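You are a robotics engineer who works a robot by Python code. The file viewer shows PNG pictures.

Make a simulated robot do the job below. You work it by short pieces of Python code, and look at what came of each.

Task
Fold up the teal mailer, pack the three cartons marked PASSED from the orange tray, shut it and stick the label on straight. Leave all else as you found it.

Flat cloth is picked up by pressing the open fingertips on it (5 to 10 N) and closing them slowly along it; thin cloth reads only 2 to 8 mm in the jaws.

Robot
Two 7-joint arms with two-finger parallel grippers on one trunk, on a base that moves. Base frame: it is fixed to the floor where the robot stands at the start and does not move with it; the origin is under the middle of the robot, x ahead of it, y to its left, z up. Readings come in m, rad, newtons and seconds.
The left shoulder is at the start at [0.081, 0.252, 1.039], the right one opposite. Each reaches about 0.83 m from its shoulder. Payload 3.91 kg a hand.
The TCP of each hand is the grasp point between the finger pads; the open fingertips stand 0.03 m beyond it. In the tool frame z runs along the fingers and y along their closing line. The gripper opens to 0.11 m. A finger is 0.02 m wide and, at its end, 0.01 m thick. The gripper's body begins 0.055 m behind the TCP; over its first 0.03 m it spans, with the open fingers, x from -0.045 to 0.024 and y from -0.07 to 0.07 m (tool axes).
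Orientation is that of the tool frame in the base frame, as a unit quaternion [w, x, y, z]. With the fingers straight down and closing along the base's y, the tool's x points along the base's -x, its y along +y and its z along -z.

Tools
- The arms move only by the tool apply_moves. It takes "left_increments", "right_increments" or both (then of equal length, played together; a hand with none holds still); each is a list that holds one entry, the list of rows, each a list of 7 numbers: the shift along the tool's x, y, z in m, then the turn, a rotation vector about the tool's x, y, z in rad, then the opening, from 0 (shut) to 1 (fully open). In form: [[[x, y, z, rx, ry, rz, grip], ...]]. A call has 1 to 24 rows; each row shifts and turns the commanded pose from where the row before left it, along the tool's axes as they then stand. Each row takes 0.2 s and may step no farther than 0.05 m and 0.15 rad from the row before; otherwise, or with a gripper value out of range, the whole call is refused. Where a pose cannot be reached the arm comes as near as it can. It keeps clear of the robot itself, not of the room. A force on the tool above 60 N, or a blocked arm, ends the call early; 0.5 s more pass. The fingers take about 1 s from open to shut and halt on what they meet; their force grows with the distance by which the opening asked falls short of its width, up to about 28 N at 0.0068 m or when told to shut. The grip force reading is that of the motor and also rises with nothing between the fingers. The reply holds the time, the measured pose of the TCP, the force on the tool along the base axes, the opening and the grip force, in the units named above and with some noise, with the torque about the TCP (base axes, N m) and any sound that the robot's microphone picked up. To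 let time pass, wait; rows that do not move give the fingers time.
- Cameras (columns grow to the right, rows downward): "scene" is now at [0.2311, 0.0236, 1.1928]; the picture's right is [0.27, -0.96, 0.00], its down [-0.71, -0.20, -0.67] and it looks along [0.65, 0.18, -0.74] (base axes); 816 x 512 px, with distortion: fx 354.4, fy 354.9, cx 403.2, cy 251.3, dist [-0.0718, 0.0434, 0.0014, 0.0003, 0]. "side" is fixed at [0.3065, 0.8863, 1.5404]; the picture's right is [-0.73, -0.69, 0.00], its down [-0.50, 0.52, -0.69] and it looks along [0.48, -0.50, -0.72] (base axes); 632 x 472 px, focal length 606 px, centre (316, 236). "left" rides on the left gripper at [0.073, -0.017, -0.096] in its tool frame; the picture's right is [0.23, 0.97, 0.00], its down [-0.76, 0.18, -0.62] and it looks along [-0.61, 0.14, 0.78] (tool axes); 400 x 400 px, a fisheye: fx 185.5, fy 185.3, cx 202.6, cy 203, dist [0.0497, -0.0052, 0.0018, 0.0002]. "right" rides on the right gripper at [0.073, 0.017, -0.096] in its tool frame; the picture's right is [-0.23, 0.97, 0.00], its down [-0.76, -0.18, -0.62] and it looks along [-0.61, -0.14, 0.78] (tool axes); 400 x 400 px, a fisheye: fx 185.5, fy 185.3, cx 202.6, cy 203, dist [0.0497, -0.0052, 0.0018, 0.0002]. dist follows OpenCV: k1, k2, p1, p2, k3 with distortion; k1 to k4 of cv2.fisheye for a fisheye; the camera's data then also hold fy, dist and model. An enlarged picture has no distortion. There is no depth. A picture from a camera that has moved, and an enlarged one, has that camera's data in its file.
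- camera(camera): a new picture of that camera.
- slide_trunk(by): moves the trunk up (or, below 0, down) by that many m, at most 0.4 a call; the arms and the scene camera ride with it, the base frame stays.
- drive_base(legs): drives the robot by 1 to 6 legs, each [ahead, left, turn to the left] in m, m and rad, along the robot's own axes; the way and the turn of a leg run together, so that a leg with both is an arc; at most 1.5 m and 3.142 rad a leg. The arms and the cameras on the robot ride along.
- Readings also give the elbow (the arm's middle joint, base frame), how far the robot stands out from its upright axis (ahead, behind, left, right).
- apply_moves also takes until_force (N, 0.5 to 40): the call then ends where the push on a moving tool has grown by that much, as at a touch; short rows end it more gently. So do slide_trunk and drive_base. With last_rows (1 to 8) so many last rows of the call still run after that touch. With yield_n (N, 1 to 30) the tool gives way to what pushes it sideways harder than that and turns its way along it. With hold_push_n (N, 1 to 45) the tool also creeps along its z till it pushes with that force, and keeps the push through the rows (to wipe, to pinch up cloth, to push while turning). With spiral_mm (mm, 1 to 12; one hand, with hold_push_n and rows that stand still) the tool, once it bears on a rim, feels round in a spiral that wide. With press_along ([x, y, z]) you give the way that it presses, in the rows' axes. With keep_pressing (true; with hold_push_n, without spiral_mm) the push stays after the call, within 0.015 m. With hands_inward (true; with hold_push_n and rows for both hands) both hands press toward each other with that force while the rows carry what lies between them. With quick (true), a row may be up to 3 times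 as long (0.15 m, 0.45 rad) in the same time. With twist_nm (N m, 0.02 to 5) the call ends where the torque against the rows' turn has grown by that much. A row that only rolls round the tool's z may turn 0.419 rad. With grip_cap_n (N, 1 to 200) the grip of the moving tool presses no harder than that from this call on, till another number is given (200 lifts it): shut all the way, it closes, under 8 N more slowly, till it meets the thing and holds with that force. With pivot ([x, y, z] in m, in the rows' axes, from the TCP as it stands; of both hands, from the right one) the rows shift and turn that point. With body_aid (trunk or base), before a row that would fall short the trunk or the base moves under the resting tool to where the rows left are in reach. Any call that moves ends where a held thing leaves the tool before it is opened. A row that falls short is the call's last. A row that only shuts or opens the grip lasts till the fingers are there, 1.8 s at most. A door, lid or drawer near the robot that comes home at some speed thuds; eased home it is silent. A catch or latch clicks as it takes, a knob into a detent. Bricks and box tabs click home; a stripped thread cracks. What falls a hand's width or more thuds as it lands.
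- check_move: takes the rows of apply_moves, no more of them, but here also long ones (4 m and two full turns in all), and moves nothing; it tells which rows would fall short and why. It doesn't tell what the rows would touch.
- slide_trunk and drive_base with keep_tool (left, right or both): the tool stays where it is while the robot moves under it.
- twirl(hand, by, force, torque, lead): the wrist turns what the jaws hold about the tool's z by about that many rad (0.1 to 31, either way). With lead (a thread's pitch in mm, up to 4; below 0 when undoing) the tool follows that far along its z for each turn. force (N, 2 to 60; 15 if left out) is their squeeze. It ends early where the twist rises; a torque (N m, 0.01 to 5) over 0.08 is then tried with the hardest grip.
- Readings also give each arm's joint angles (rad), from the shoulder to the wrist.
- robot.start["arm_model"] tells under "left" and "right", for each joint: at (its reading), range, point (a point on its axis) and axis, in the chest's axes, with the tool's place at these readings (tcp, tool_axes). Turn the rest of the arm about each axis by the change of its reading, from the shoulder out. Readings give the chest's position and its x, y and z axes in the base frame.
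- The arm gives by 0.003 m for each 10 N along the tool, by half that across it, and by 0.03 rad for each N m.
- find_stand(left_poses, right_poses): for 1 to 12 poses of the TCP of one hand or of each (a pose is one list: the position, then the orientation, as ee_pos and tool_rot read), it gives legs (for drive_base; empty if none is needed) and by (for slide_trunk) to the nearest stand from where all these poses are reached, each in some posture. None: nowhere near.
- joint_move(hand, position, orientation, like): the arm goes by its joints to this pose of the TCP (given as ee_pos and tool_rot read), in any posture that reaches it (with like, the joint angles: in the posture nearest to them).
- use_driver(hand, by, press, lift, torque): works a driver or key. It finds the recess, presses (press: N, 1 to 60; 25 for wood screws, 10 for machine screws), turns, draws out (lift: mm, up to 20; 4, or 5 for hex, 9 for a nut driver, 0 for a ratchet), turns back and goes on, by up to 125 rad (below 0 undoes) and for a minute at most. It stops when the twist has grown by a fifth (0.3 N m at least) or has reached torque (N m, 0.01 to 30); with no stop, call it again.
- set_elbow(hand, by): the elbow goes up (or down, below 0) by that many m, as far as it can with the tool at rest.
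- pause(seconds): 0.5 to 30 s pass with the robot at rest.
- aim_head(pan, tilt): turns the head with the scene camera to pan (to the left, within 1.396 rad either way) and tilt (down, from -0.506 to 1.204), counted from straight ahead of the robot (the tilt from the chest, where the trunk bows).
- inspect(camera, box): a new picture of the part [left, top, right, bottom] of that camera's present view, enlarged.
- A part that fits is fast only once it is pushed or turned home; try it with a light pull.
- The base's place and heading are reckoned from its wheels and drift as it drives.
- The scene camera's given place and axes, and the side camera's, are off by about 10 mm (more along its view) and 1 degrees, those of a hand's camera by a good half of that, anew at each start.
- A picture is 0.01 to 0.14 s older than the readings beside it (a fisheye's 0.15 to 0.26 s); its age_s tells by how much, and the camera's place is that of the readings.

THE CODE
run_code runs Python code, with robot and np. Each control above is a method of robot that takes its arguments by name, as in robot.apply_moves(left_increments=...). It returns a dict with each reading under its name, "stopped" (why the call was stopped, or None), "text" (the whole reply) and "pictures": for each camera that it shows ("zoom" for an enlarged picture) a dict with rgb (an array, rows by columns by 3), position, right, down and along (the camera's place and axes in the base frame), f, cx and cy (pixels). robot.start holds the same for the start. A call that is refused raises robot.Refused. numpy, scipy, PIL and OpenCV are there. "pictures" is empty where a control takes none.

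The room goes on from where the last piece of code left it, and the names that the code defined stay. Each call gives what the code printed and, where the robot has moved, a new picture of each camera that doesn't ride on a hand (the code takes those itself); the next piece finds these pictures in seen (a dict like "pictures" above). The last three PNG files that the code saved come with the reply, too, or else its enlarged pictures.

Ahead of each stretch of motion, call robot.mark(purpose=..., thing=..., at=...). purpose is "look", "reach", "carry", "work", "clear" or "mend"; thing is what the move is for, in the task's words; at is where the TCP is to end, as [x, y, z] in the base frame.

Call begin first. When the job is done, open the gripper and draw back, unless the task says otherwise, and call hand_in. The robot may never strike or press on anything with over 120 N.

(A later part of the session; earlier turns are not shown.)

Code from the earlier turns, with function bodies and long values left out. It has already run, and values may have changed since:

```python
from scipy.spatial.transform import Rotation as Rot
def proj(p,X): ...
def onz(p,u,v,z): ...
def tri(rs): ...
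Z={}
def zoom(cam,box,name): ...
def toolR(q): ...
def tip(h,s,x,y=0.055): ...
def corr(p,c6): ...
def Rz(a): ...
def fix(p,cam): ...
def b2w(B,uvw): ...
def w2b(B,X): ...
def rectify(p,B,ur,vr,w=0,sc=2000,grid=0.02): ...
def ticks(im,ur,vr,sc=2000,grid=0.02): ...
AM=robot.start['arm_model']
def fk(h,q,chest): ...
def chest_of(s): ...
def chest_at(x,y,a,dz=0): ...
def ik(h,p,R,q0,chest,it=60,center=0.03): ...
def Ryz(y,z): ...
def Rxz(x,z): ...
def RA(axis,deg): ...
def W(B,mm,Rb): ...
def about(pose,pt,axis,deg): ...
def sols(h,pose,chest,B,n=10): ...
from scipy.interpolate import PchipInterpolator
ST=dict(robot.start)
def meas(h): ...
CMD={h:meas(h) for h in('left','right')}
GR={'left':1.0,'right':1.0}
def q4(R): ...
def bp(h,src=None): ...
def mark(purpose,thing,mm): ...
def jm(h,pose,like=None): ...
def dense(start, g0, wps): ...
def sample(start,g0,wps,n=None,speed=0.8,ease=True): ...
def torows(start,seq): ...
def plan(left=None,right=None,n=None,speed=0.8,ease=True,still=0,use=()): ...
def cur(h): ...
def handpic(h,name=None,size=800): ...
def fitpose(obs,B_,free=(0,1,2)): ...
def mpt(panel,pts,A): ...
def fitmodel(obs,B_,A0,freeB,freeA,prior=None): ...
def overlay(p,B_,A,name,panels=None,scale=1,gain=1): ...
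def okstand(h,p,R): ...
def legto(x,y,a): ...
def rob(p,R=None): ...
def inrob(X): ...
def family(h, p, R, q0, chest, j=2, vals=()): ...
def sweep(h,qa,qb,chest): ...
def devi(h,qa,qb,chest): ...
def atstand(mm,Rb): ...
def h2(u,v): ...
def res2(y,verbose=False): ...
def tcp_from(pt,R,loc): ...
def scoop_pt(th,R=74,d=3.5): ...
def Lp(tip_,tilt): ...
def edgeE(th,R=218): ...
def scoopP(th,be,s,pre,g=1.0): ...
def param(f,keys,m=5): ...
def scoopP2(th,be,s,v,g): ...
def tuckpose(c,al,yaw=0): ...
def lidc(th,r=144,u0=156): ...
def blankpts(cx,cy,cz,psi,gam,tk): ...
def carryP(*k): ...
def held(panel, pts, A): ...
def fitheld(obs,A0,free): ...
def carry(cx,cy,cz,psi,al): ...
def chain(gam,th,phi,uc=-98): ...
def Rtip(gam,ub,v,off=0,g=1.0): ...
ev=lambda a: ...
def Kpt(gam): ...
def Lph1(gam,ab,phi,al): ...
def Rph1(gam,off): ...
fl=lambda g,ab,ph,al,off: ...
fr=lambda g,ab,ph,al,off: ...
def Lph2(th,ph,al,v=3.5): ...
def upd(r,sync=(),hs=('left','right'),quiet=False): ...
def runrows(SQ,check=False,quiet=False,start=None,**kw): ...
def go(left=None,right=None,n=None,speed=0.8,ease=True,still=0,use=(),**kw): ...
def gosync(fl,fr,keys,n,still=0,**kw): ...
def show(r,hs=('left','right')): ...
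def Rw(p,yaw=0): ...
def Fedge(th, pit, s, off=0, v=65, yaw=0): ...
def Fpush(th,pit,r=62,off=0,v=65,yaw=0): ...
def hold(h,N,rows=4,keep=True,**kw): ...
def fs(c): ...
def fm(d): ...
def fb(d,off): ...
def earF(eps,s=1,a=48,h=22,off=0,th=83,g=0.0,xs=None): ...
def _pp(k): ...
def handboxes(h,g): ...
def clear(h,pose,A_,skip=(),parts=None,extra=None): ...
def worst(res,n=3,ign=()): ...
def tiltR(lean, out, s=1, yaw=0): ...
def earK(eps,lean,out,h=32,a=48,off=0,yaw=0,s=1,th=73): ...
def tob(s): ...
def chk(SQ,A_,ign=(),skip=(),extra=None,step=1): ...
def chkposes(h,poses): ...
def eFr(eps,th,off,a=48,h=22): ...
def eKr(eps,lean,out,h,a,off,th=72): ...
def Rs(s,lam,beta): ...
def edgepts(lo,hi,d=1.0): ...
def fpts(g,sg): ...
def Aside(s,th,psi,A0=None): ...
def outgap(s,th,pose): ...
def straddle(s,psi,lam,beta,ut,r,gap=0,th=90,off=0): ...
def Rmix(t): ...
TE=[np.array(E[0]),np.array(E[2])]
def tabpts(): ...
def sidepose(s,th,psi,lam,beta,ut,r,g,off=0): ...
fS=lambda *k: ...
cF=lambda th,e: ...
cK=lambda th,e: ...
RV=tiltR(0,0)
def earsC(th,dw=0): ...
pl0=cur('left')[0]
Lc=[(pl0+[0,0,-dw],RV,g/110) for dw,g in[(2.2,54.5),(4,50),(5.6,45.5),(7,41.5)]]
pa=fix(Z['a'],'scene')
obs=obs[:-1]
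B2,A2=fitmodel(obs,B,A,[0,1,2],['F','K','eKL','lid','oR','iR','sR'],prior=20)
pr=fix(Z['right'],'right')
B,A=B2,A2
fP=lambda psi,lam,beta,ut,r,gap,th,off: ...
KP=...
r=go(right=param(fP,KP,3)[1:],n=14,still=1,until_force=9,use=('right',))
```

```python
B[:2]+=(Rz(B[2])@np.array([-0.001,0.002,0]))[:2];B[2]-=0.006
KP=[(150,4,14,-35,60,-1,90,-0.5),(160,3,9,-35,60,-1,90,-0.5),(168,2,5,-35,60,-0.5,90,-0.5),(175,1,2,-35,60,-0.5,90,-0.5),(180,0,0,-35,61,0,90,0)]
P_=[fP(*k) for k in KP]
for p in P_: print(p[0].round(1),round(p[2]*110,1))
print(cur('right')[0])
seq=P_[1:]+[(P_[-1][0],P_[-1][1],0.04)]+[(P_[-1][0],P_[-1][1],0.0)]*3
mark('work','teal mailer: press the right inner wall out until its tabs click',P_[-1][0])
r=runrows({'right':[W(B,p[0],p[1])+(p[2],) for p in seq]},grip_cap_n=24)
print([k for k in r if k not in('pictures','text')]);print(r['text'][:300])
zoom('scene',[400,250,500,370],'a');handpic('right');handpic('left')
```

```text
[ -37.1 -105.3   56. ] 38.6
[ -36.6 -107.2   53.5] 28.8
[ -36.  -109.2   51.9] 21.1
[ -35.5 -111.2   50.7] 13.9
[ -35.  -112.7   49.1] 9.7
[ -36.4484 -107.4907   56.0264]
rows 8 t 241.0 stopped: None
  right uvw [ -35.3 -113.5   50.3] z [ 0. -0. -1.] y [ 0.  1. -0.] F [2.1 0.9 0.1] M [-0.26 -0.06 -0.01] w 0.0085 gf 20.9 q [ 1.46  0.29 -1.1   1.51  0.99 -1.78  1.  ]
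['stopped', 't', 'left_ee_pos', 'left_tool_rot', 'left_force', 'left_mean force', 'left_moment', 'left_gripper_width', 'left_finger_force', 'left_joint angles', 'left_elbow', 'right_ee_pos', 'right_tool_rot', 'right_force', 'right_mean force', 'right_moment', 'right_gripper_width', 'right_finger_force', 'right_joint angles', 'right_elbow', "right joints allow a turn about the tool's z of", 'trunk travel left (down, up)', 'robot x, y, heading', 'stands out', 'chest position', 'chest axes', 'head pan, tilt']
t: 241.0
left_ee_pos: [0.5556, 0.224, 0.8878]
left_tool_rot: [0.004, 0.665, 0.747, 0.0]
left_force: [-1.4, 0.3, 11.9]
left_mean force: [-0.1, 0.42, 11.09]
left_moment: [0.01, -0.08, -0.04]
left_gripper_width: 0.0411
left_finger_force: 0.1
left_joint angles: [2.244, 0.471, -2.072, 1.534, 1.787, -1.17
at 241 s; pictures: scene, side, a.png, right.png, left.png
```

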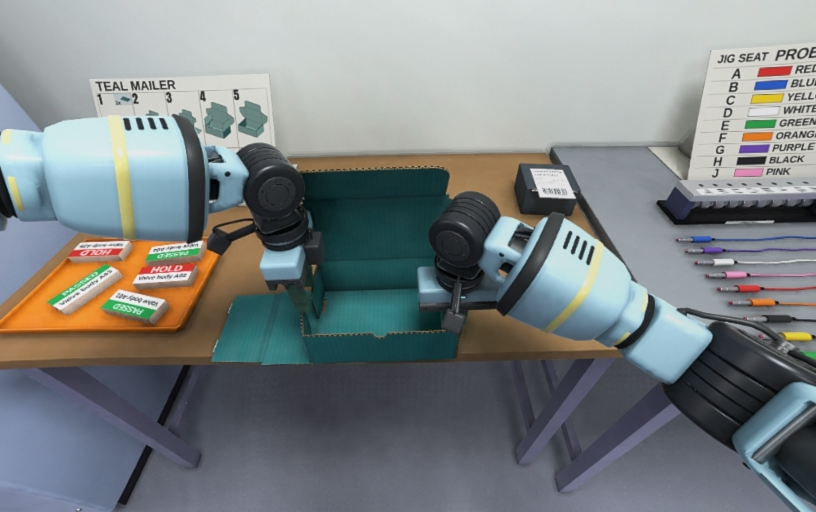

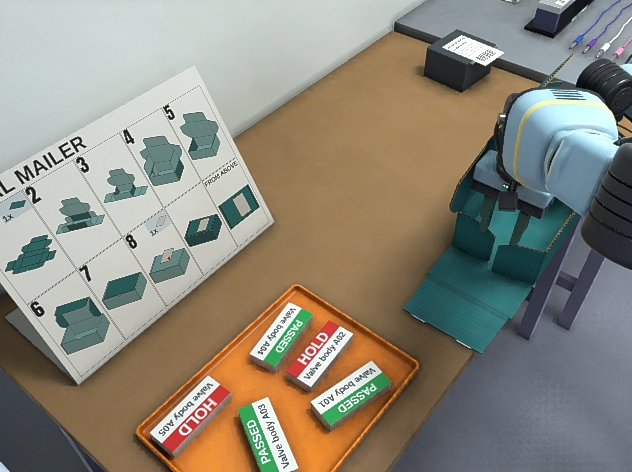

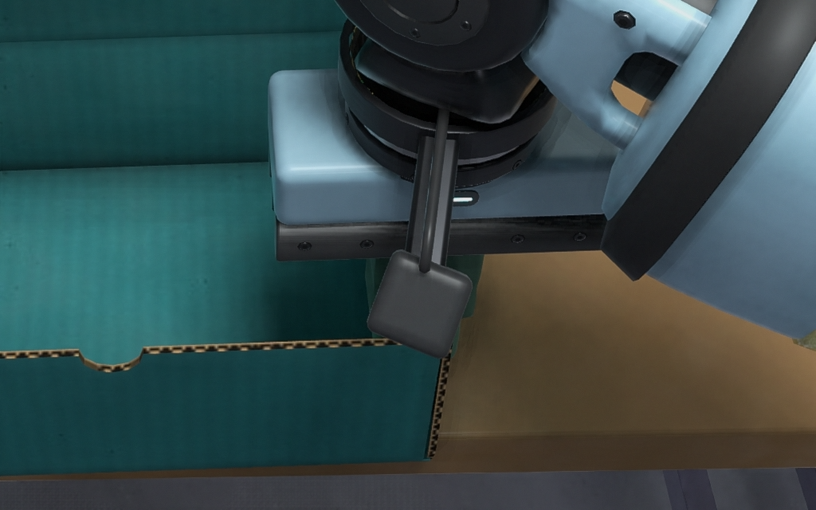

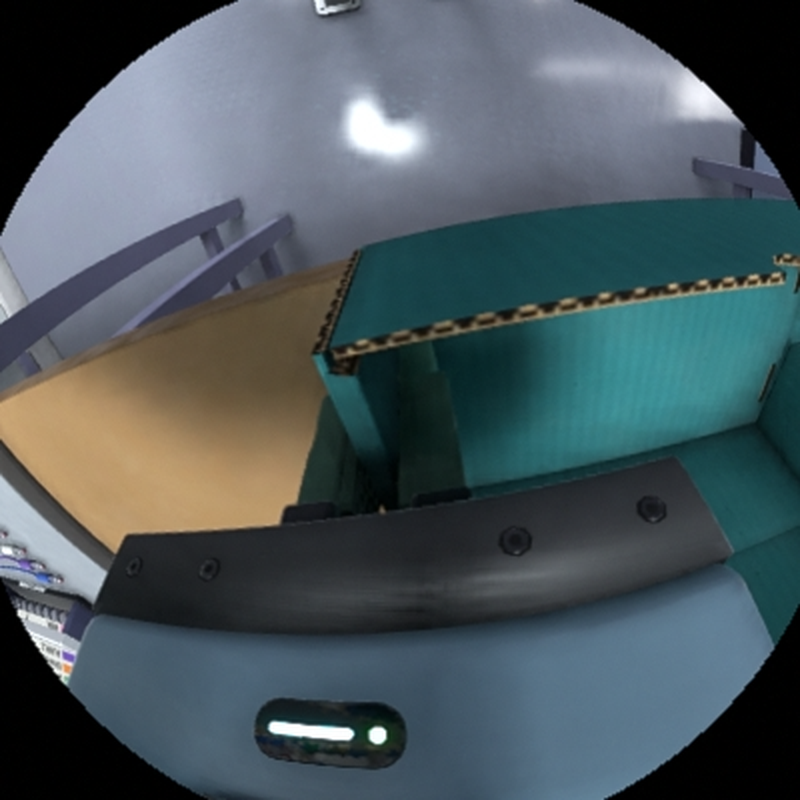

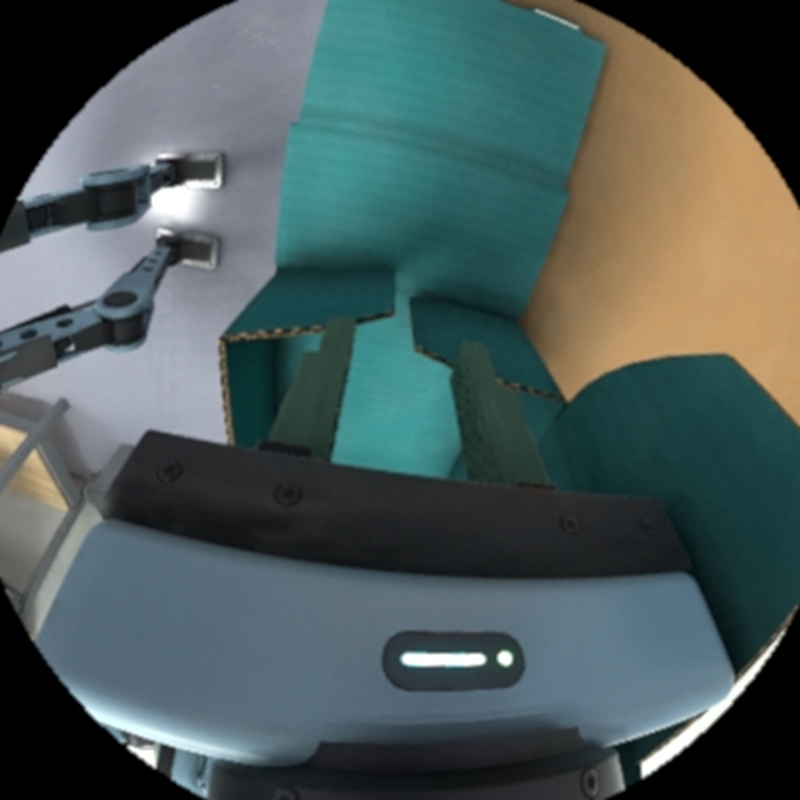

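```python
print(r['text'])
zoom('right',[130,130,270,270],'h');zoom('side',[500,140,620,260],'s');zoom('scene',[410,280,450,330],'c')
```

```text
t: 241.0
left_ee_pos: [0.5556, 0.224, 0.8878]
left_tool_rot: [0.004, 0.665, 0.747, 0.0]
left_force: [-1.4, 0.3, 11.9]
left_mean force: [-0.1, 0.42, 11.09]
left_moment: [0.01, -0.08, -0.04]
left_gripper_width: 0.0411
left_finger_force: 0.1
left_joint angles: [2.244, 0.471, -2.072, 1.534, 1.787, -1.175, -0.567]
left_elbow: [0.3531, 0.4282, 1.1856]
right_ee_pos: [0.5459, -0.0107, 0.8323]
right_tool_rot: [0.002, -0.055, 0.999, -0.001]
right_force: [2.0, 1.1, 0.1]
right_mean force: [-1.14, 0.74, 1.83]
right_moment: [-0.25, -0.09, -0.01]
right_gripper_width: 0.0085
right_finger_force: 20.9
right_joint angles: [1.464, 0.286, -1.1, 1.506, 0.991, -1.785, 0.998]
right_elbow: [0.3886, -0.2694, 0.9712]
right joints allow a turn about the tool's z of: [2.094, -4.014]
trunk travel left (down, up): [-0.399, 0.116]
robot x, y, heading: [0.0158, 0.0213, 0.084]
stands out: [0.61, 0.291, 0.459, 0.396]
chest position: [0.0611, 0.0232, 1.1473]
chest axes: [[0.8907, 0.077, -0.4481], [-0.0861, 0.9963, 0.0], [0.4464, 0.0386, 0.894]]
head pan, tilt: [0.0, 0.78]
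at 241 s; pictures: h.png, s.png, c.png
```

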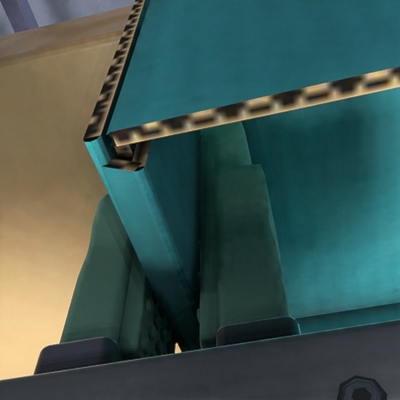

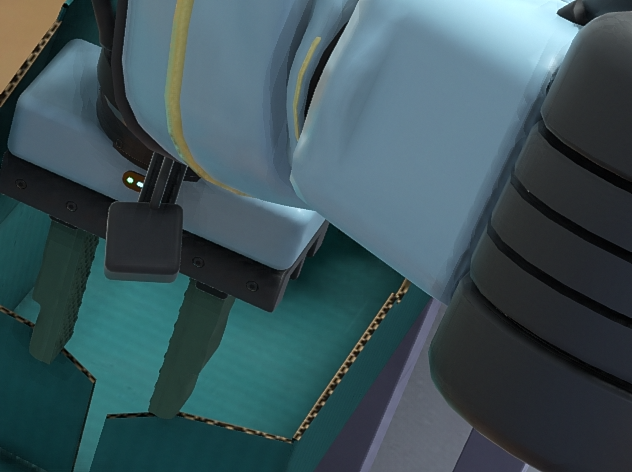

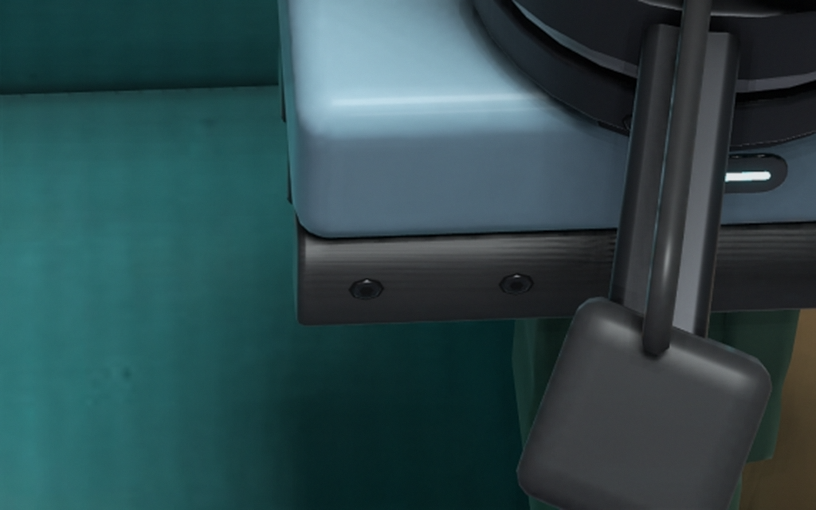

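```python
mark('work','teal mailer: press the right inner wall down until its tabs click',(-35,-113,40))
r=hold('right',32,rows=7,keep=False,grip_cap_n=13)
print([l for l in r['text'].split('\n') if 'ound' in l or 'lick' in l])
zoom('right',[130,130,270,270],'h')
```

```text
t 242.9 stopped: None
  right uvw [ -33.6 -111.9   30.9] z [ 0.01 -0.   -1.  ] y [ 0.  1. -0.] F [ 0.3 -1.3 20.6] M [-0.06 -0.01  0.05] w 0.0091 gf 13.8 q [ 1.44  0.28 -1.11  1.48  0.96 -1.74  0.98]
[]
at 243 s; pictures: scene, side, h.png
```

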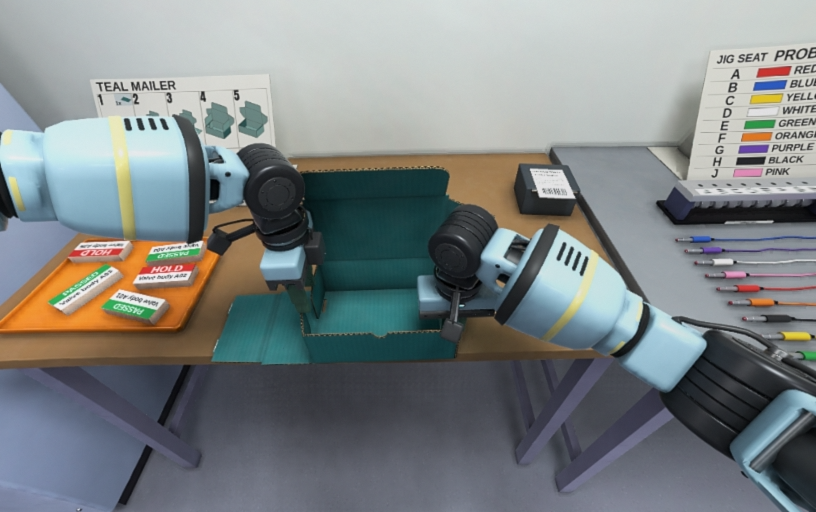

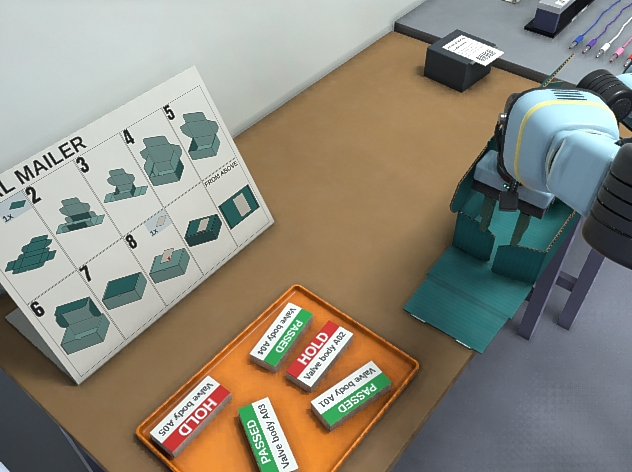

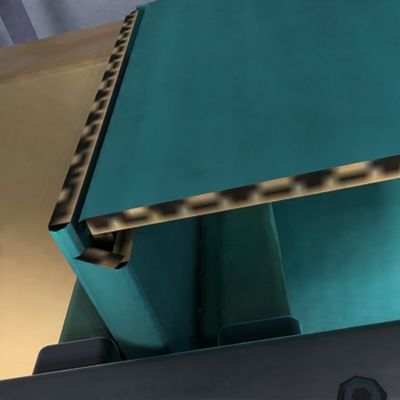

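```python
def hold(h,N,rows=4,keep=True,**kw):
    r=robot.apply_moves(**{h+'_increments':[[[0,0,0,0,0,0,GR[h]]]*rows]},hold_push_n=N,keep_pressing=keep,**kw);upd(r,(h,),(h,));resync(h);return r
def resync(h):
    p,R=meas(h);F=np.array(ST.get(h+'_mean force',ST[h+'_force']));fz=F@R[:,2];CMD[h]=(p-R[:,2]*fz*0.00047-(F-fz*R[:,2])*0.0002,R)
ST.pop('right_mean force',None);resync('right');print(cur('right')[0])
def palm(s,lam,ut,wp,v,g):
    R=Rs(s,lam,0);e=R@np.array([24,0,-55.]);return (np.array([ut-30*R[0,2],v,wp-e[2]]),R,g)
vR=bp('right')[0][1]
seq=[(np.array([-33.6,vR+0.5,30]),Rs(-1,0,0),0.125),palm(-1,3,-27,90,vR+0.5,0.125),palm(-1,8,-5,90,vR+0.5,0.125),palm(-1,12.5,16,90,vR+0.5,0.125),palm(-1,14,24,89,vR,0.125)]
for p in seq: print(p[0].round(1),worst(clear('right',p,Aside(-1,90,180)),4,ign=('iR','oR','sR','eFR','eKR')))
mark('reach','teal mailer: top of the right wall',seq[-1][0])
r=runrows({'right':[W(B,p[0],p[1])+(p[2],) for p in seq+[seq[-1]]]})
zoom('right',[110,90,290,270],'h')
```

```text
[ -33.5778 -111.6085   21.2202]
[ -33.6 -111.4   30. ] [('base/f+', 0), ('oR/clamp-', 1), ('sR/clamp-', 1), ('base/f-', 1)]
[ -28.6 -111.4   36.3] [('oR/clamp-', 1), ('sR/clamp-', 1), ('iR/clamp+', 3), ('sR/clamp+', 4)]
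[  -9.2 -111.4   38.9] [('sR/clamp-', 1), ('oR/clamp-', 1), ('iR/clamp+', 4), ('sR/clamp+', 4)]
[   9.5 -111.4   41.5] [('sR/clamp-', 2), ('oR/clamp-', 2), ('iR/clamp+', 4), ('sR/clamp+', 4)]
[  16.7 -111.9   41.4] [('oR/clamp-', 2), ('sR/clamp-', 2), ('iR/clamp+', 3), ('sR/clamp+', 4)]
rows 6 t 245.1 stopped: None
  right uvw [  16.  -114.1   38.7] z [ 0.23  0.01 -0.97] y [-0.    1.    0.01] F [-2.3 -1.3  0.9] M [0.27 0.07 0.18] w 0.0148 gf 4.9 q [ 1.46  0.29 -1.12  1.46  0.8  -1.6   0.95]
at 245 s; pictures: scene, side, h.png
```

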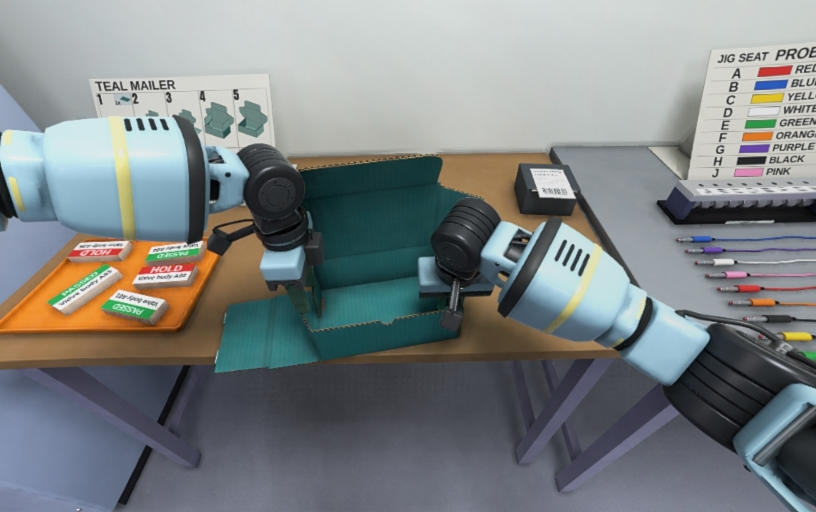

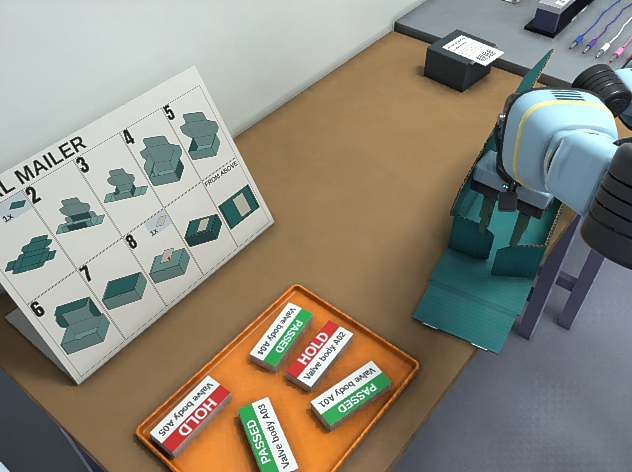

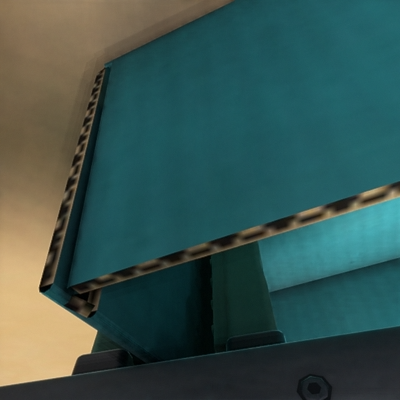

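```python
zoom('scene',[205,250,405,385],'a');zoom('scene',[370,230,500,370],'b');zoom('side',[400,130,600,360],'s');print(ST['left_force'],ST['left_mean force'],bp('left')[0])
```

```text
[1.3, 0.8, 8.9] [0.97, 0.32, 10.46] [  1.1205 118.1013 105.    ]
at 245 s; pictures: a.png, b.png, s.png
```

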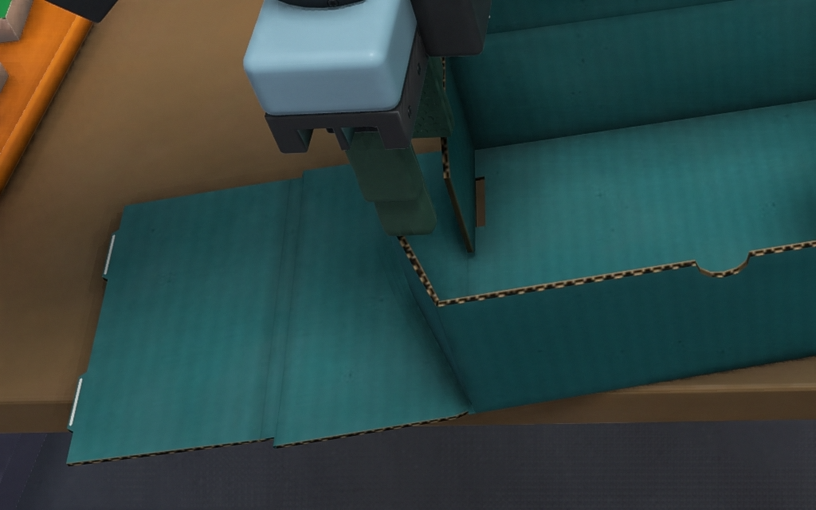

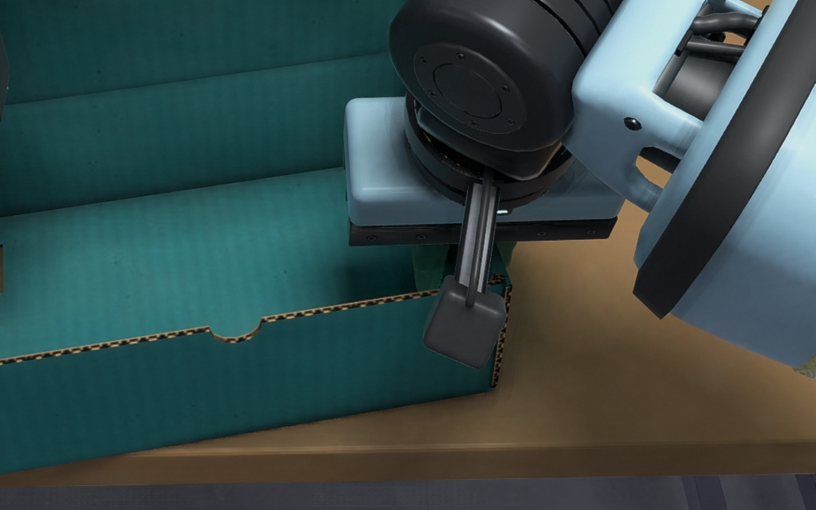

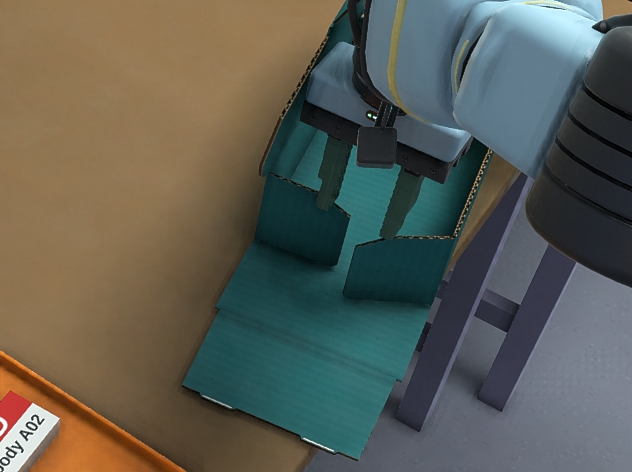

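```python
pa=fix(Z['a'],'scene');pb=fix(Z['b'],'scene');psd=fix(Z['s'],'side')
obs=[(pa,'iL',(-68,282.6),(67,461)),(pa,'iL',(68,282.6),(124,206)),(pa,'oL',(-75,197.5),(275,443)),(pa,'oL',(75,197.5),(304,172)),(pa,'F',(-155,113,-1.5),(439,303)),(pa,'F',(-155,11,-1.5),(695,264)),(pa,'F',(-155,-11,-1.5),(751,255)),
(pa,'eKL',(138,182,-1.5),(447,176)),(pa,'eKL',(81,182,-1.5),(472,250)),(pa,'base',(39,109.3),(480,202)),(pb,'oR',(-75,-116,-1.5),(494,389)),(pb,'oR',(-75,-197.5,-1.5),(509,287)),
(psd,'eFL',(-137.5,182,-1.5),(355,246)),(psd,'eFL',(-81,182,-1.5),(345,293)),(psd,'F',(-155,113,-1.5),(455,237)),(psd,'K',(156,113,-1.5),(269,175)),(psd,'eKL',(138,182,-1.5),(350,215))]
A.update(oR=89,sR=60,iR=118)
B2,A2=fitmodel(obs,B,A,[0,1,2],['F','K','eKL','eFL','oR'],prior=20)
overlay(pa,B2,A2,'ov');overlay(pb,B2,A2,'ov2');print(B2-B)
B,A=B2,A2
for h in('left','right'): print(h,bp(h)[0].round(1),cur(h)[0].round(1),bp(h)[1].round(2))
for e in TE: print((w2b(B,e)*1000).round(1))
```

```text
B [0.5893 0.1071 0.2576 0.782 ] {'F': 91.0, 'K': 89.9, 'eKL': 90.3, 'eFL': 67.4, 'oR': 90.8} sd [0.    0.    0.001 0.227 0.234 0.278 0.647 0.318] res [[1, 2], [2, 1], [-2, 0], [-1, -2], [-2, 0], [1, -1], [-1, -1], [1, -1], [-1, 1], [0, -2], [-1, 2], [0, -2], [3, -1], [-1, 0], [1, -1], [2, -5], [1, 0]]
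[0.0211 0.0011 0.1457 0.    ]
left [ -2.4 121.  105. ] [ -3.8 121.8  98. ] [[ 0.14  0.99  0.01]
 [ 0.99 -0.14 -0.01]
 [-0.    0.01 -1.  ]]
right [ -21.4 -110.9   38.7] [ -20.3 -108.8   41.4] [[-0.96  0.15  0.23]
 [ 0.14  0.99 -0.02]
 [-0.23  0.01 -0.97]]
[-33.1 307.   -4. ]
[-130.8 -276.3   -4. ]
at 245 s; pictures: ov.png, ov2.png
```

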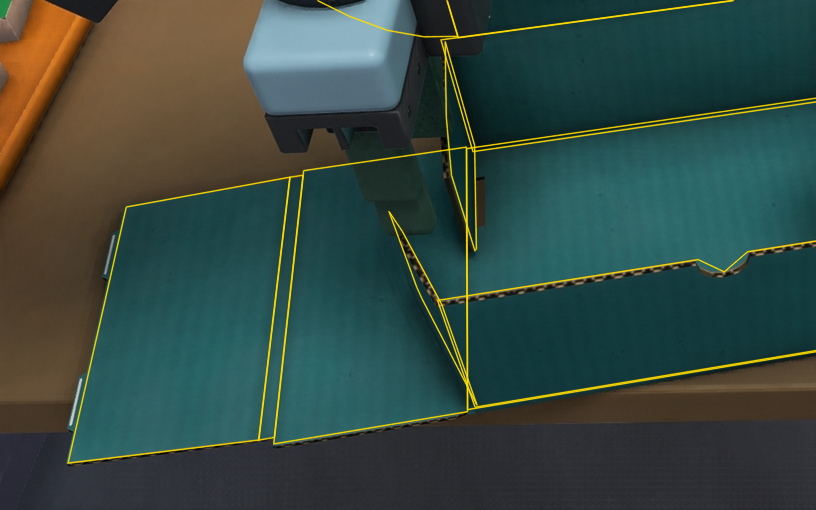

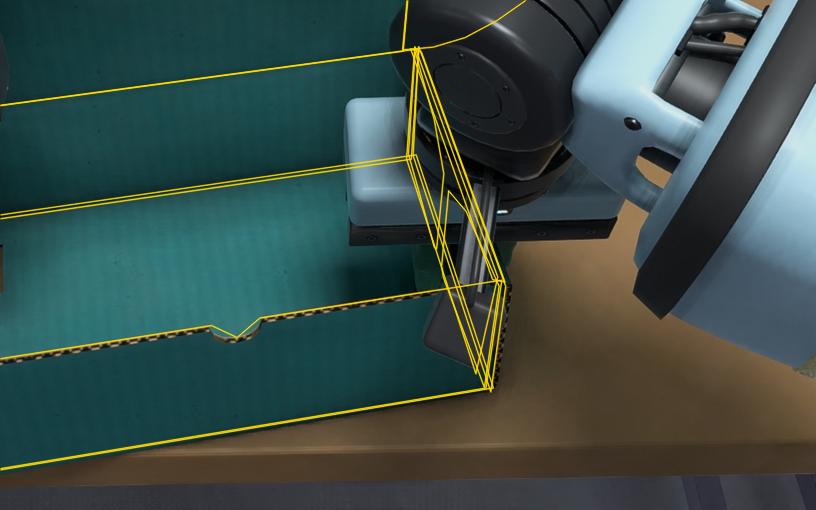

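```python
CMD['right']=meas('right');p0,R0=cur('right');R1=Rs(-1,14,0);p1=np.array([p0[0],-112.6,p0[2]])
sl=Rot.from_matrix(R1@R0.T).as_rotvec()
seq=[(p0+(p1-p0)*t,Rot.from_rotvec(sl*t).as_matrix()@R0,g) for t,g in[(0.4,0.125),(0.85,0.09),(1,0.0),(1,0.0)]]
mark('work','teal mailer: press the right wall down until its tabs click',p1-[0,0,5])
r=runrows({'right':[W(B,p[0],p[1])+(p[2],) for p in seq]},grip_cap_n=13)
r=hold('right',42,rows=7,keep=False,press_along=[float(a) for a in R1.T@np.array([0.05,0,-1])])
print([l for l in r['text'].split('\n') if 'ound' in l or 'lick' in l],r['right_mean force'])
zoom('right',[110,90,290,270],'h')
```

```text
rows 4 t 246.3 stopped: None
  right uvw [ -20.  -112.3   38.8] z [ 0.24 -0.01 -0.97] y [ 0.    1.   -0.01] F [-0.2 -3.2  0.9] M [0.04 0.02 0.05] w 0.009 gf 14.1 q [ 1.47  0.3  -1.14  1.47  0.82 -1.57  0.82]
t 248.1 stopped: None
  right uvw [ -20.6 -112.6   32.1] z [ 0.24 -0.   -0.97] y [-0.    1.   -0.01] F [-7.8 -5.3 38.2] M [-0.01  0.71  0.08] w 0.0093 gf 13.2 q [ 1.46  0.3  -1.14  1.44  0.81 -1.55  0.8 ]
  >> heard: click, click
['heard: click, click'] [-4.47, -6.36, 26.42]
at 248 s; pictures: scene, side, h.png
```

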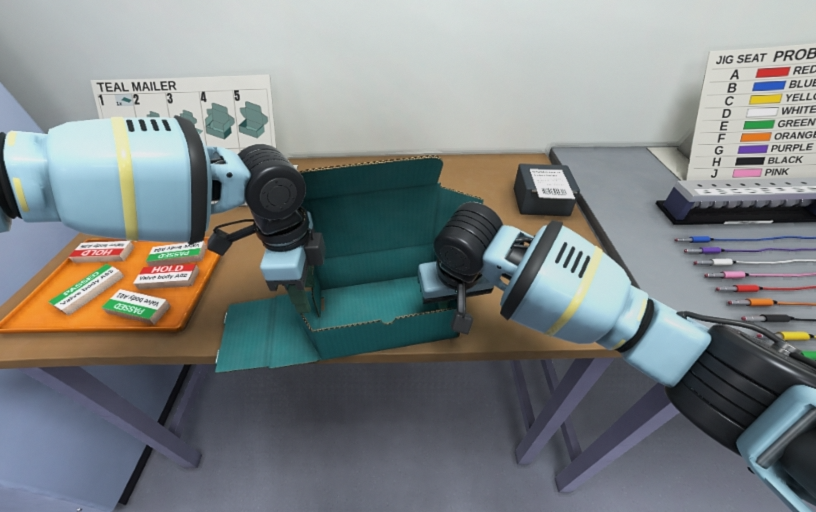

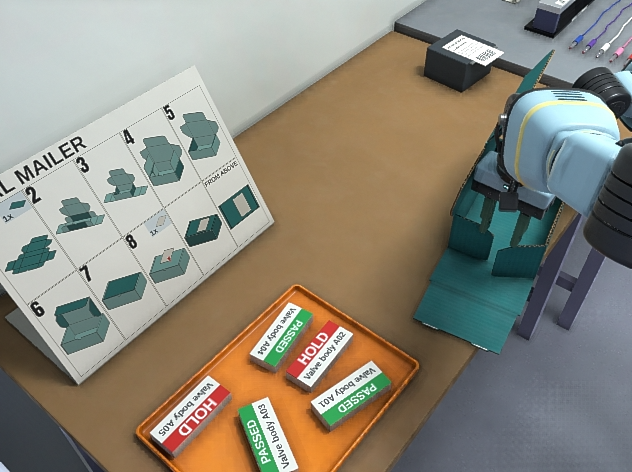

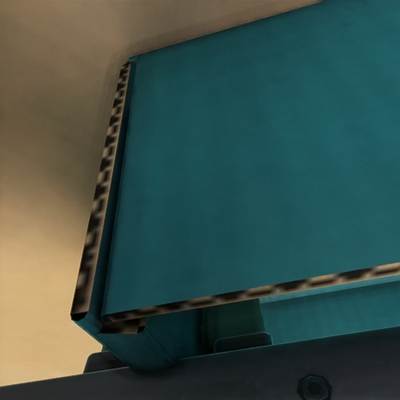

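```python
print(np.round(AM['left']['range'],2).tolist())
ST.pop('right_mean force',None);resync('right');print(cur('right')[0],bp('right')[0])
A.update(oR=90,sR=90,iR=90,eFR=90,eKR=90)
def traypts():
    P=np.array([(x,y,0.778+0.038) for x in np.arange(0.49,0.80,0.01) for y in np.arange(0.44,0.82,0.01)]);return (P-[B[0],B[1],B[3]])@Rz(B[2])*1000
TB={'table':tabpts(),'tray':traypts()}
seqR=[((-20,-112.6,26),Rs(-1,14,0),0.22),((-18,-112.6,39),Rs(-1,12,0),0.3),((-2,-112.6,42),Rs(-1,8,0),0.3),((16,-112.6,41),Rs(-1,4,0),0.3),((28,-112.6,39),Rs(-1,1,0),0.25),((31,-112.6,38),Rs(-1,0,0),0.15),((31,-112.6,38),Rs(-1,0,0),0.0),((31,-112.6,38),Rs(-1,0,0),0.0)]
Aq=dict(A,K=86,F=86,lid=6)
for p in seqR: print(worst(clear('right',(np.array(p[0]),p[1],p[2]),Aq),4,ign=('iR','oR','sR','eFR','eKR')))
runrows({'right':[W(B,p[0],p[1])+(p[2],) for p in seqR]},check=True)
fL=lambda *k:sidepose(1,*k)
KL=[(0,0,60,30,-55,40,0,5),(9,1,60,32,-54,40,0,0),(24,3,56,44,-45,41,0,0),(41,6,48,56,-32,42,0,0),(57,9,36,60,-20,44,0,0),(73,12,25,58,-13,46,0.08,0),(86,20,17,55,-11,48,0.3,0),(88,45,12,52,-10,51,0.6,0),(88.5,72,10,47,-10,52,0.69,0)]
ip=PchipInterpolator(np.arange(len(KL)),np.array(KL,float))
for t in np.arange(0,len(KL)-0.9,0.5):
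    k=ip(t);p=fL(*k);res=clear('left',p,Aside(1,*k[:2],Aq),extra=TB)
    print(k[:2].round(0),p[0].round(0),round(outgap(1,k[0],p),1),worst(res,1),worst({a:b for a,b in res.items() if a[0][0] not in 'ios' or a[1][0]!='f'},3))
ps=fL(*KL[0]);pe=(ps[0]+np.array([-36,0,0]),ps[1],0)
Rm=Rot.from_matrix(cur('left')[1]);dr=(Rot.from_matrix(pe[1])*Rm.inv()).as_rotvec();print(np.degrees(np.linalg.norm(dr)))
Lw=[((-6,125,128),Rmix(0.02),0.37),((-25,165,135),Rmix(0.2),0.2),((-75,225,105),Rmix(0.55),0.0),((-122,255,45),Rmix(0.9),0),pe]
chkposes('left',Lw+[fL(*k) for k in KL]+[straddle(1,135,7,22,-10,57),straddle(1,180,14,0,-10,72)])
```

```text
[[-1.15, 2.97], [-0.4, 2.57], [-2.57, 2.57], [0.03, 2.51], [-2.86, 2.86], [-2.01, 2.01], [-3.0, 3.0]]
[ -16.5036 -111.5909   14.261 ] [ -20.6035 -112.5968   32.1   ]
[('sR/body', -7), ('iR/body', -7), ('oR/body', -6), ('eFR/body', -5)]
[('oR/body', 6), ('sR/body', 6), ('iR/body', 6), ('base/f+', 8)]
[('base/f+', 11), ('sR/body', 11), ('oR/body', 11), ('iR/body', 11)]
[('tuck/wrist', 1), ('base/f+', 11), ('dR/box', 11), ('oR/clamp-', 12)]
[('tuck/wrist', -13), ('dR/box', -4), ('dR/wrist', 0), ('lid/box', 4)]
[('tuck/wrist', -18), ('dR/box', -7), ('dR/wrist', -5), ('lid/wrist', -2)]
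[('tuck/wrist', -18), ('dR/box', -7), ('dR/wrist', -5), ('lid/wrist', -2)]
[('tuck/wrist', -18), ('dR/box', -7), ('dR/wrist', -5), ('lid/wrist', -2)]
rows 8 step 0.47 every row is in reach
[0. 0.] [-81. 256. -17.] 99 [('iL/f-2', 2)] [('table/f-', 5), ('table/f+', 6), ('table/f-2', 26)]
[4. 0.] [-81. 257.  -4.] 99 [('iL/f-2', 0)] [('table/f-', 5), ('table/f+', 6), ('table/f-2', 29)]
[9. 1.] [-80. 258.  10.] 99 [('iL/f-2', 0)] [('table/f+', 8), ('table/f-', 9), ('table/f+2', 32)]
[16.  2.] [-76. 259.  23.] 99 [('iL/f-2', 0)] [('table/f+', 11), ('table/f-', 13), ('table/f+2', 34)]
[24.  3.] [-70. 257.  44.] 99 [('iL/f-2', 1)] [('table/f+', 23), ('table/f-', 29), ('iL/clamp-', 32)]
[32.  4.] [-63. 248.  68.] 99 [('iL/f-2', 0)] [('iL/clamp-', 27), ('iL/clamp+', 32), ('iL/body', 37)]
[41.  6.] [-54. 237.  88.] 99 [('iL/f-2', 1)] [('iL/clamp-', 25), ('iL/clamp+', 32), ('iL/body', 34)]
[49.  8.] [-46. 226. 103.] 99 [('iL/f-', 0)] [('iL/clamp-', 27), ('iL/body', 34), ('iL/clamp+', 37)]
[57.  9.] [-38. 213. 117.] 99 [('iL/f-', 3)] [('iL/clamp-', 34), ('iL/body', 37), ('iL/clamp+', 44)]
[65. 10.] [-31. 198. 128.] 99 [('iL/f-', 2)] [('iL/clamp-', 43), ('iL/body', 43), ('eFL/f+', 50)]
[73. 12.] [-26. 181. 134.] 99 [('iL/f-', 1)] [('eFL/f+', 42), ('eFL/f-', 50), ('iL/clamp-', 51)]
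[81. 15.] [-22. 163. 136.] 99 [('iL/f-', 2)] [('eFL/f+', 37), ('eFL/f-', 51), ('eKL/f+', 55)]
[86. 20.] [-20. 149. 133.] 99 [('iL/f-', 2)] [('eFL/f+', 28), ('eKL/f+', 42), ('eFL/f+2', 50)]
[87. 31.] [-18. 141. 125.] 13.2 [('iL/f-', 1)] [('eFL/f+', 18), ('eKL/f+', 30), ('eFL/f+2', 41)]
[88. 45.] [-16. 131. 114.] 6.8 [('iL/f-', 1)] [('eFL/f+', 10), ('eKL/f+', 19), ('eFL/f+2', 31)]
[88. 58.] [-16. 124. 106.] 4.4 [('iL/f-', 1)] [('eFL/f+', 8), ('eKL/f+', 15), ('eFL/f+2', 26)]
[88. 72.] [-15. 118.  97.] 2.3 [('iL/f-', 1)] [('eFL/f+', 6), ('eKL/f+', 13), ('eFL/f+2', 23)]
126.33157955829286
left hand would fall short: row 15, 16 (row 15: joint 3, 7 at its end (1 is at the shoulder); short by 0.029 m and 0.384 rad; another posture of the arm reaches the last pose; with body_aid the robot looks for a place from which the rows are in reach)
at 248 s; pictures: scene, side
```

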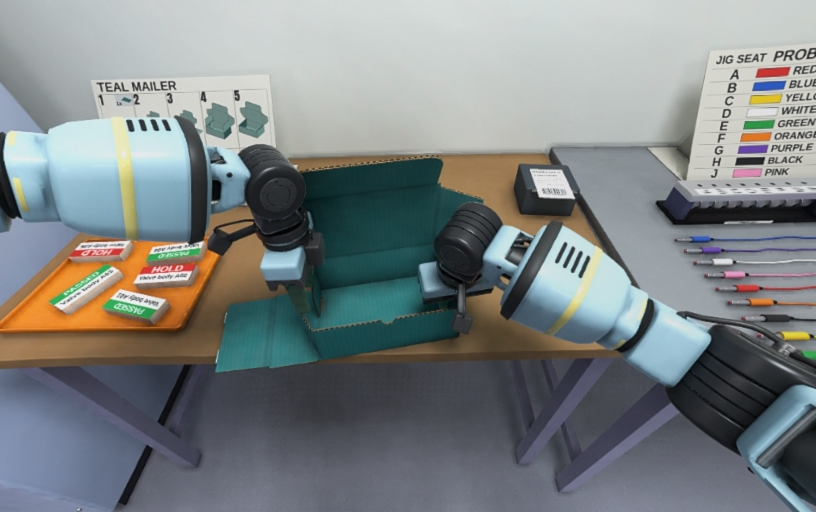

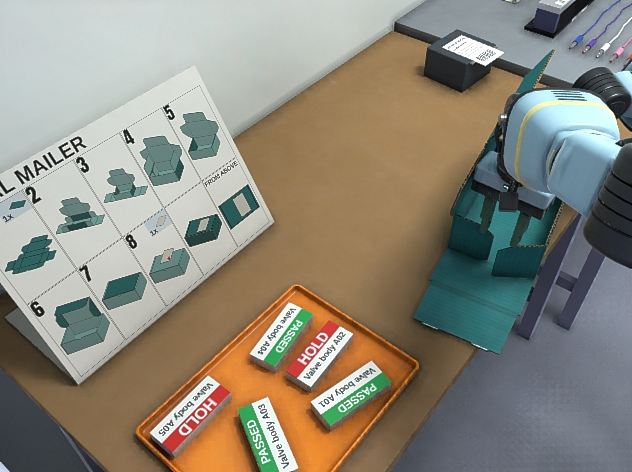

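```python
def chkposes(h,poses,quiet=False):
    seq=[W(B,p[0],p[1])+(p[2] if len(p)>2 else GR[h],) for p in poses]
    t=robot.check_move(**{h+'_increments':[torows(CMD[h],seq)]})['text']
    if not quiet: print(t)
    return t
def simq(h,poses,q0=None,m=4):
    q=np.array(q0 if q0 is not None else ST[h+'_joint angles']);ch=chest_of(ST);p0,R0=CMD[h];out=[]
    for P in poses:
        p1,R1=W(B,P[0],P[1]);d=Rot.from_matrix(R1@R0.T).as_rotvec()
        for t in np.linspace(0,1,m+1)[1:]: q,e,mg,el=ik(h,p0+(p1-p0)*t,Rot.from_rotvec(d*t).as_matrix()@R0,q,ch,it=15,center=0.003)
        p0,R0=p1,R1;out.append((q.copy(),e,el))
    return out
for lam0,b0 in[(60,30),(52,48),(45,55),(38,58),(30,60),(40,45)]:
    KL=[(0,0,lam0,b0,-56,40,0,5),(9,1,lam0,b0+1,-55,40,0,0),(24,3,lam0-2,max(b0+4,50),-46,41,0,0),(41,6,min(lam0-4,48),max(b0+6,58),-32,42,0,0),(57,9,min(lam0-8,36),max(b0+4,60),-20,44,0,0),(73,12,min(lam0-10,25),58,-13,46,0.08,0),(86,20,17,55,-11,48,0.3,0),(88,45,12,52,-10,51,0.6,0),(88.5,72,10,47,-10,52,0.69,0)]
    ps=fL(*KL[0]);pe=(ps[0]+np.array([-36,5,0]),ps[1],0)
    dr=(Rot.from_matrix(pe[1])*Rm.inv()).as_rotvec()
    Lw=[((-6,125,128),Rmix(0.02),0.37),((-25,165,135),Rmix(0.2),0.2),((-75,225,105),Rmix(0.55),0.0),((-118,258,45),Rmix(0.9),0),pe]
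    PP_=Lw+[fL(*k) for k in KL]+[straddle(1,135,7,22,-10,57),straddle(1,180,14,0,-10,72)]
    print(lam0,b0,ps[1][:,2].round(2),round(np.degrees(np.linalg.norm(dr))),chkposes('left',PP_,True)[:150])
    o=simq('left',PP_);print('   ',o[4][0].round(2),o[8][0].round(2),o[-1][0].round(2),round(max(x[1] for x in o),3))
```

```text
60 30 [ 0.87 -0.25 -0.43] 126 left hand would fall short: row 15, 16 (row 15: joint 3, 7 at its end (1 is at the shoulder); short by 0.029 m and 0.384 rad; another posture of the a
    [ 1.15  1.15 -1.7   2.18 -0.65 -1.06  2.48] [ 1.2   1.3  -1.37  2.19 -0.42 -0.46  2.76] [ 2.77 -0.29 -2.57  1.93  0.54  0.13  3.  ] 0.438
52 48 [ 0.79 -0.46 -0.41] 132 left hand would fall short: row 15, 16 (row 15: joint 3, 7 at its end (1 is at the shoulder); short by 0.029 m and 0.384 rad; another posture of the a
    [ 0.86  1.24 -1.36  2.12 -0.84 -0.65  2.84] [ 1.    1.28 -1.14  2.19 -0.33 -0.43  2.62] [ 2.77 -0.29 -2.57  1.93  0.54  0.13  3.  ] 0.438
45 55 [ 0.71 -0.58 -0.41] 132 every row is in reach
    [ 0.29  1.12 -0.63  2.04 -0.73 -0.23  2.68] [ 0.88  1.28 -0.96  2.13 -0.01 -0.22  2.35] [ 2.77 -0.29 -2.57  1.93  0.54  0.13  3.  ] 0.438
38 58 [ 0.62 -0.67 -0.42] 130 left hand would fall short: row 15, 16 (row 15: joint 3, 7 at its end (1 is at the shoulder); short by 0.029 m and 0.384 rad; another posture of the a
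    [ 0.29  1.12 -0.56  1.97  0.44 -0.02  1.57] [ 1.11  1.31 -1.19  2.04  0.73 -0.02  1.71] [ 2.77 -0.29 -2.57  1.93  0.54  0.13  3.  ] 0.438
30 60 [ 0.5  -0.75 -0.43] 126 every row is in reach
    [ 0.5   1.2  -0.77  1.89  2.79 -0.15 -0.67] [ 0.97  1.27 -0.97  1.94  2.38 -0.26  0.07] [ 1.82  0.56 -1.69  1.69  1.12 -1.31  1.39] 0.0
40 45 [ 0.64 -0.54 -0.54] 124 left hand would fall short: row 15, 16 (row 15: joint 3, 7 at its end (1 is at the shoulder); short by 0.029 m and 0.384 rad; another posture of the a
    [ 0.96  1.28 -1.36  2.08 -0.52 -0.38  2.6 ] [ 1.34  1.33 -1.42  2.1   0.16 -0.16  2.26] [ 2.77 -0.29 -2.57  1.93  0.54  0.13  3.  ] 0.438
at 248 s; pictures: scene, side
```

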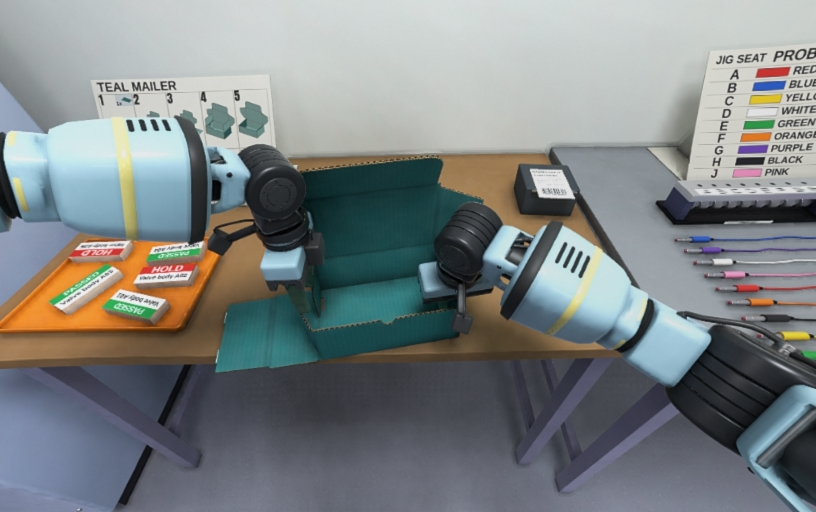

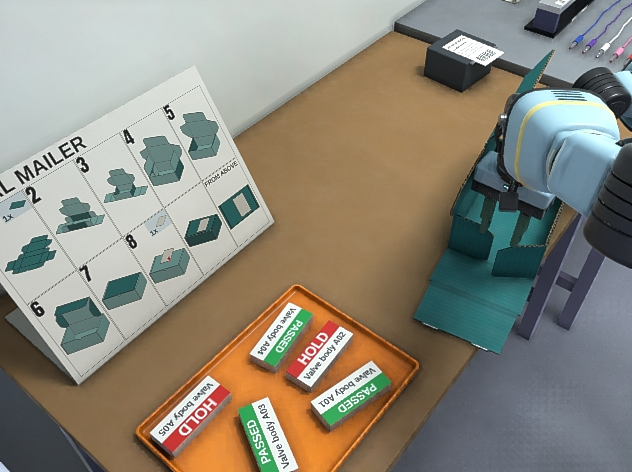

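```python
def swivel(h,q,dz,pose=None):
    ch=chest_of(ST);q=np.array(q,float);p,R,pts,axs=fk(h,q,ch);z0=pts[3][2]
    for i in range(400):
        pp,RR,pts,axs=fk(h,q,ch)
        if (pts[3][2]-z0-dz)*np.sign(dz)>0: break
        J=np.vstack([np.cross(axs,pp-pts).T,axs.T]);n=np.linalg.svd(J)[2][-1]
        if (fk(h,q+0.01*n,ch)[2][3][2]-pts[3][2])*dz<0: n=-n
        q=ik(h,p,R,q+0.02*n,ch,it=3,center=0)[0]
    return q,pts[3]
for dz in(-0.12,-0.16,-0.2):
  q0,el=swivel('left',ST['left_joint angles'],dz);print(dz,q0.round(2),el.round(3))
  for lam0,b0 in[(60,30),(52,45)]:
    KL=[(0,0,lam0,b0,-56,40,0,5),(9,1,lam0,b0+1,-55,40,0,0),(24,3,lam0-3,max(b0+4,44),-46,41,0,0),(41,6,min(lam0-6,48),max(b0+6,56),-32,42,0,0),(57,9,min(lam0-8,36),max(b0+4,59),-20,44,0,0),(73,12,min(lam0-10,25),58,-13,46,0.08,0),(86,20,17,55,-11,48,0.3,0),(88,45,12,52,-10,51,0.6,0),(88.5,72,10,47,-10,52,0.69,0)]
    ps=fL(*KL[0]);pe=(ps[0]+np.array([-36,5,0]),ps[1],0)
    dr=(Rot.from_matrix(pe[1])*Rm.inv()).as_rotvec()
    Lw=[((-6,125,128),Rmix(0.02),0.37),((-25,165,135),Rmix(0.2),0.2),((-75,225,105),Rmix(0.55),0.0),((-118,258,45),Rmix(0.9),0),pe]
    PP_=Lw+[fL(*k) for k in KL]+[straddle(1,135,7,22,-10,57),straddle(1,180,14,0,-10,72)]
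    o=simq('left',PP_,q0);print('   ',lam0,o[4][0].round(2),o[8][0].round(2),o[-1][0].round(2),round(max(x[1] for x in o),3),'q6max',round(max(x[0][5] for x in o),2),'el',np.array([x[2] for x in o]).min(0).round(2),np.array([x[2] for x in o]).max(0).round(2))
```

```text
-0.12 [ 1.77  0.53 -1.37  1.52  1.34 -1.62 -0.57] [0.335 0.442 1.067]
    60 [ 0.53  1.08 -0.98  2.18 -0.62 -0.88  2.19] [ 0.73  1.22 -0.81  2.2  -0.07 -0.44  2.27] [ 1.97  0.53 -1.9   1.69  1.22 -1.18  1.45] 0.0 q6max -0.23 el [0.06 0.44 0.95] [0.34 0.59 1.11]
    52 [ 0.27  1.07 -0.62  2.13 -0.52 -0.48  2.27] [ 0.67  1.2  -0.72  2.19  0.11 -0.4   2.09] [ 1.86  0.55 -1.75  1.69  1.14 -1.28  1.41] 0.0 q6max -0.29 el [0.02 0.45 0.95] [0.33 0.59 1.08]
-0.16 [ 1.62  0.48 -1.13  1.52  1.18 -1.77 -0.62] [0.329 0.43  1.027]
    60 [ 0.17  0.85 -0.49  2.18 -0.49 -0.7   1.8 ] [ 0.49  1.09 -0.49  2.2   0.23 -0.45  1.86] [ 1.71  0.56 -1.54  1.69  1.04 -1.4   1.34] 0.0 q6max -0.33 el [-0.01  0.44  0.9 ] [0.33 0.58 1.04]
    52 [ 0.07  0.83 -0.29  2.13 -0.06 -0.4   1.62] [ 0.46  1.06 -0.42  2.19  0.42 -0.45  1.66] [ 1.61  0.55 -1.41  1.69  0.97 -1.48  1.29] 0.0 q6max -0.39 el [-0.03  0.44  0.91] [0.33 0.58 1.04]
-0.2 [ 1.47  0.4  -0.9   1.52  1.   -1.91 -0.7 ] [0.321 0.408 0.988]
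    60 [ 0.    0.41 -0.11  2.18 -0.04 -0.57  0.98] [ 0.31  0.72 -0.11  2.2   0.68 -0.64  1.14] [ 1.4   0.49 -1.11  1.69  0.8  -1.64  1.16] 0.0 q6max -0.57 el [-0.06  0.39  0.84] [0.32 0.55 1.  ]
    52 [ 0.01  0.5  -0.03  2.13  0.53 -0.49  0.79] [ 0.31  0.61 -0.03  2.19  0.81 -0.75  0.95] [ 1.33  0.46 -1.02  1.69  0.74 -1.69  1.11] 0.0 q6max -0.49 el [-0.06  0.42  0.85] [0.32 0.55 1.  ]
at 248 s; pictures: none, as the robot has not moved
```

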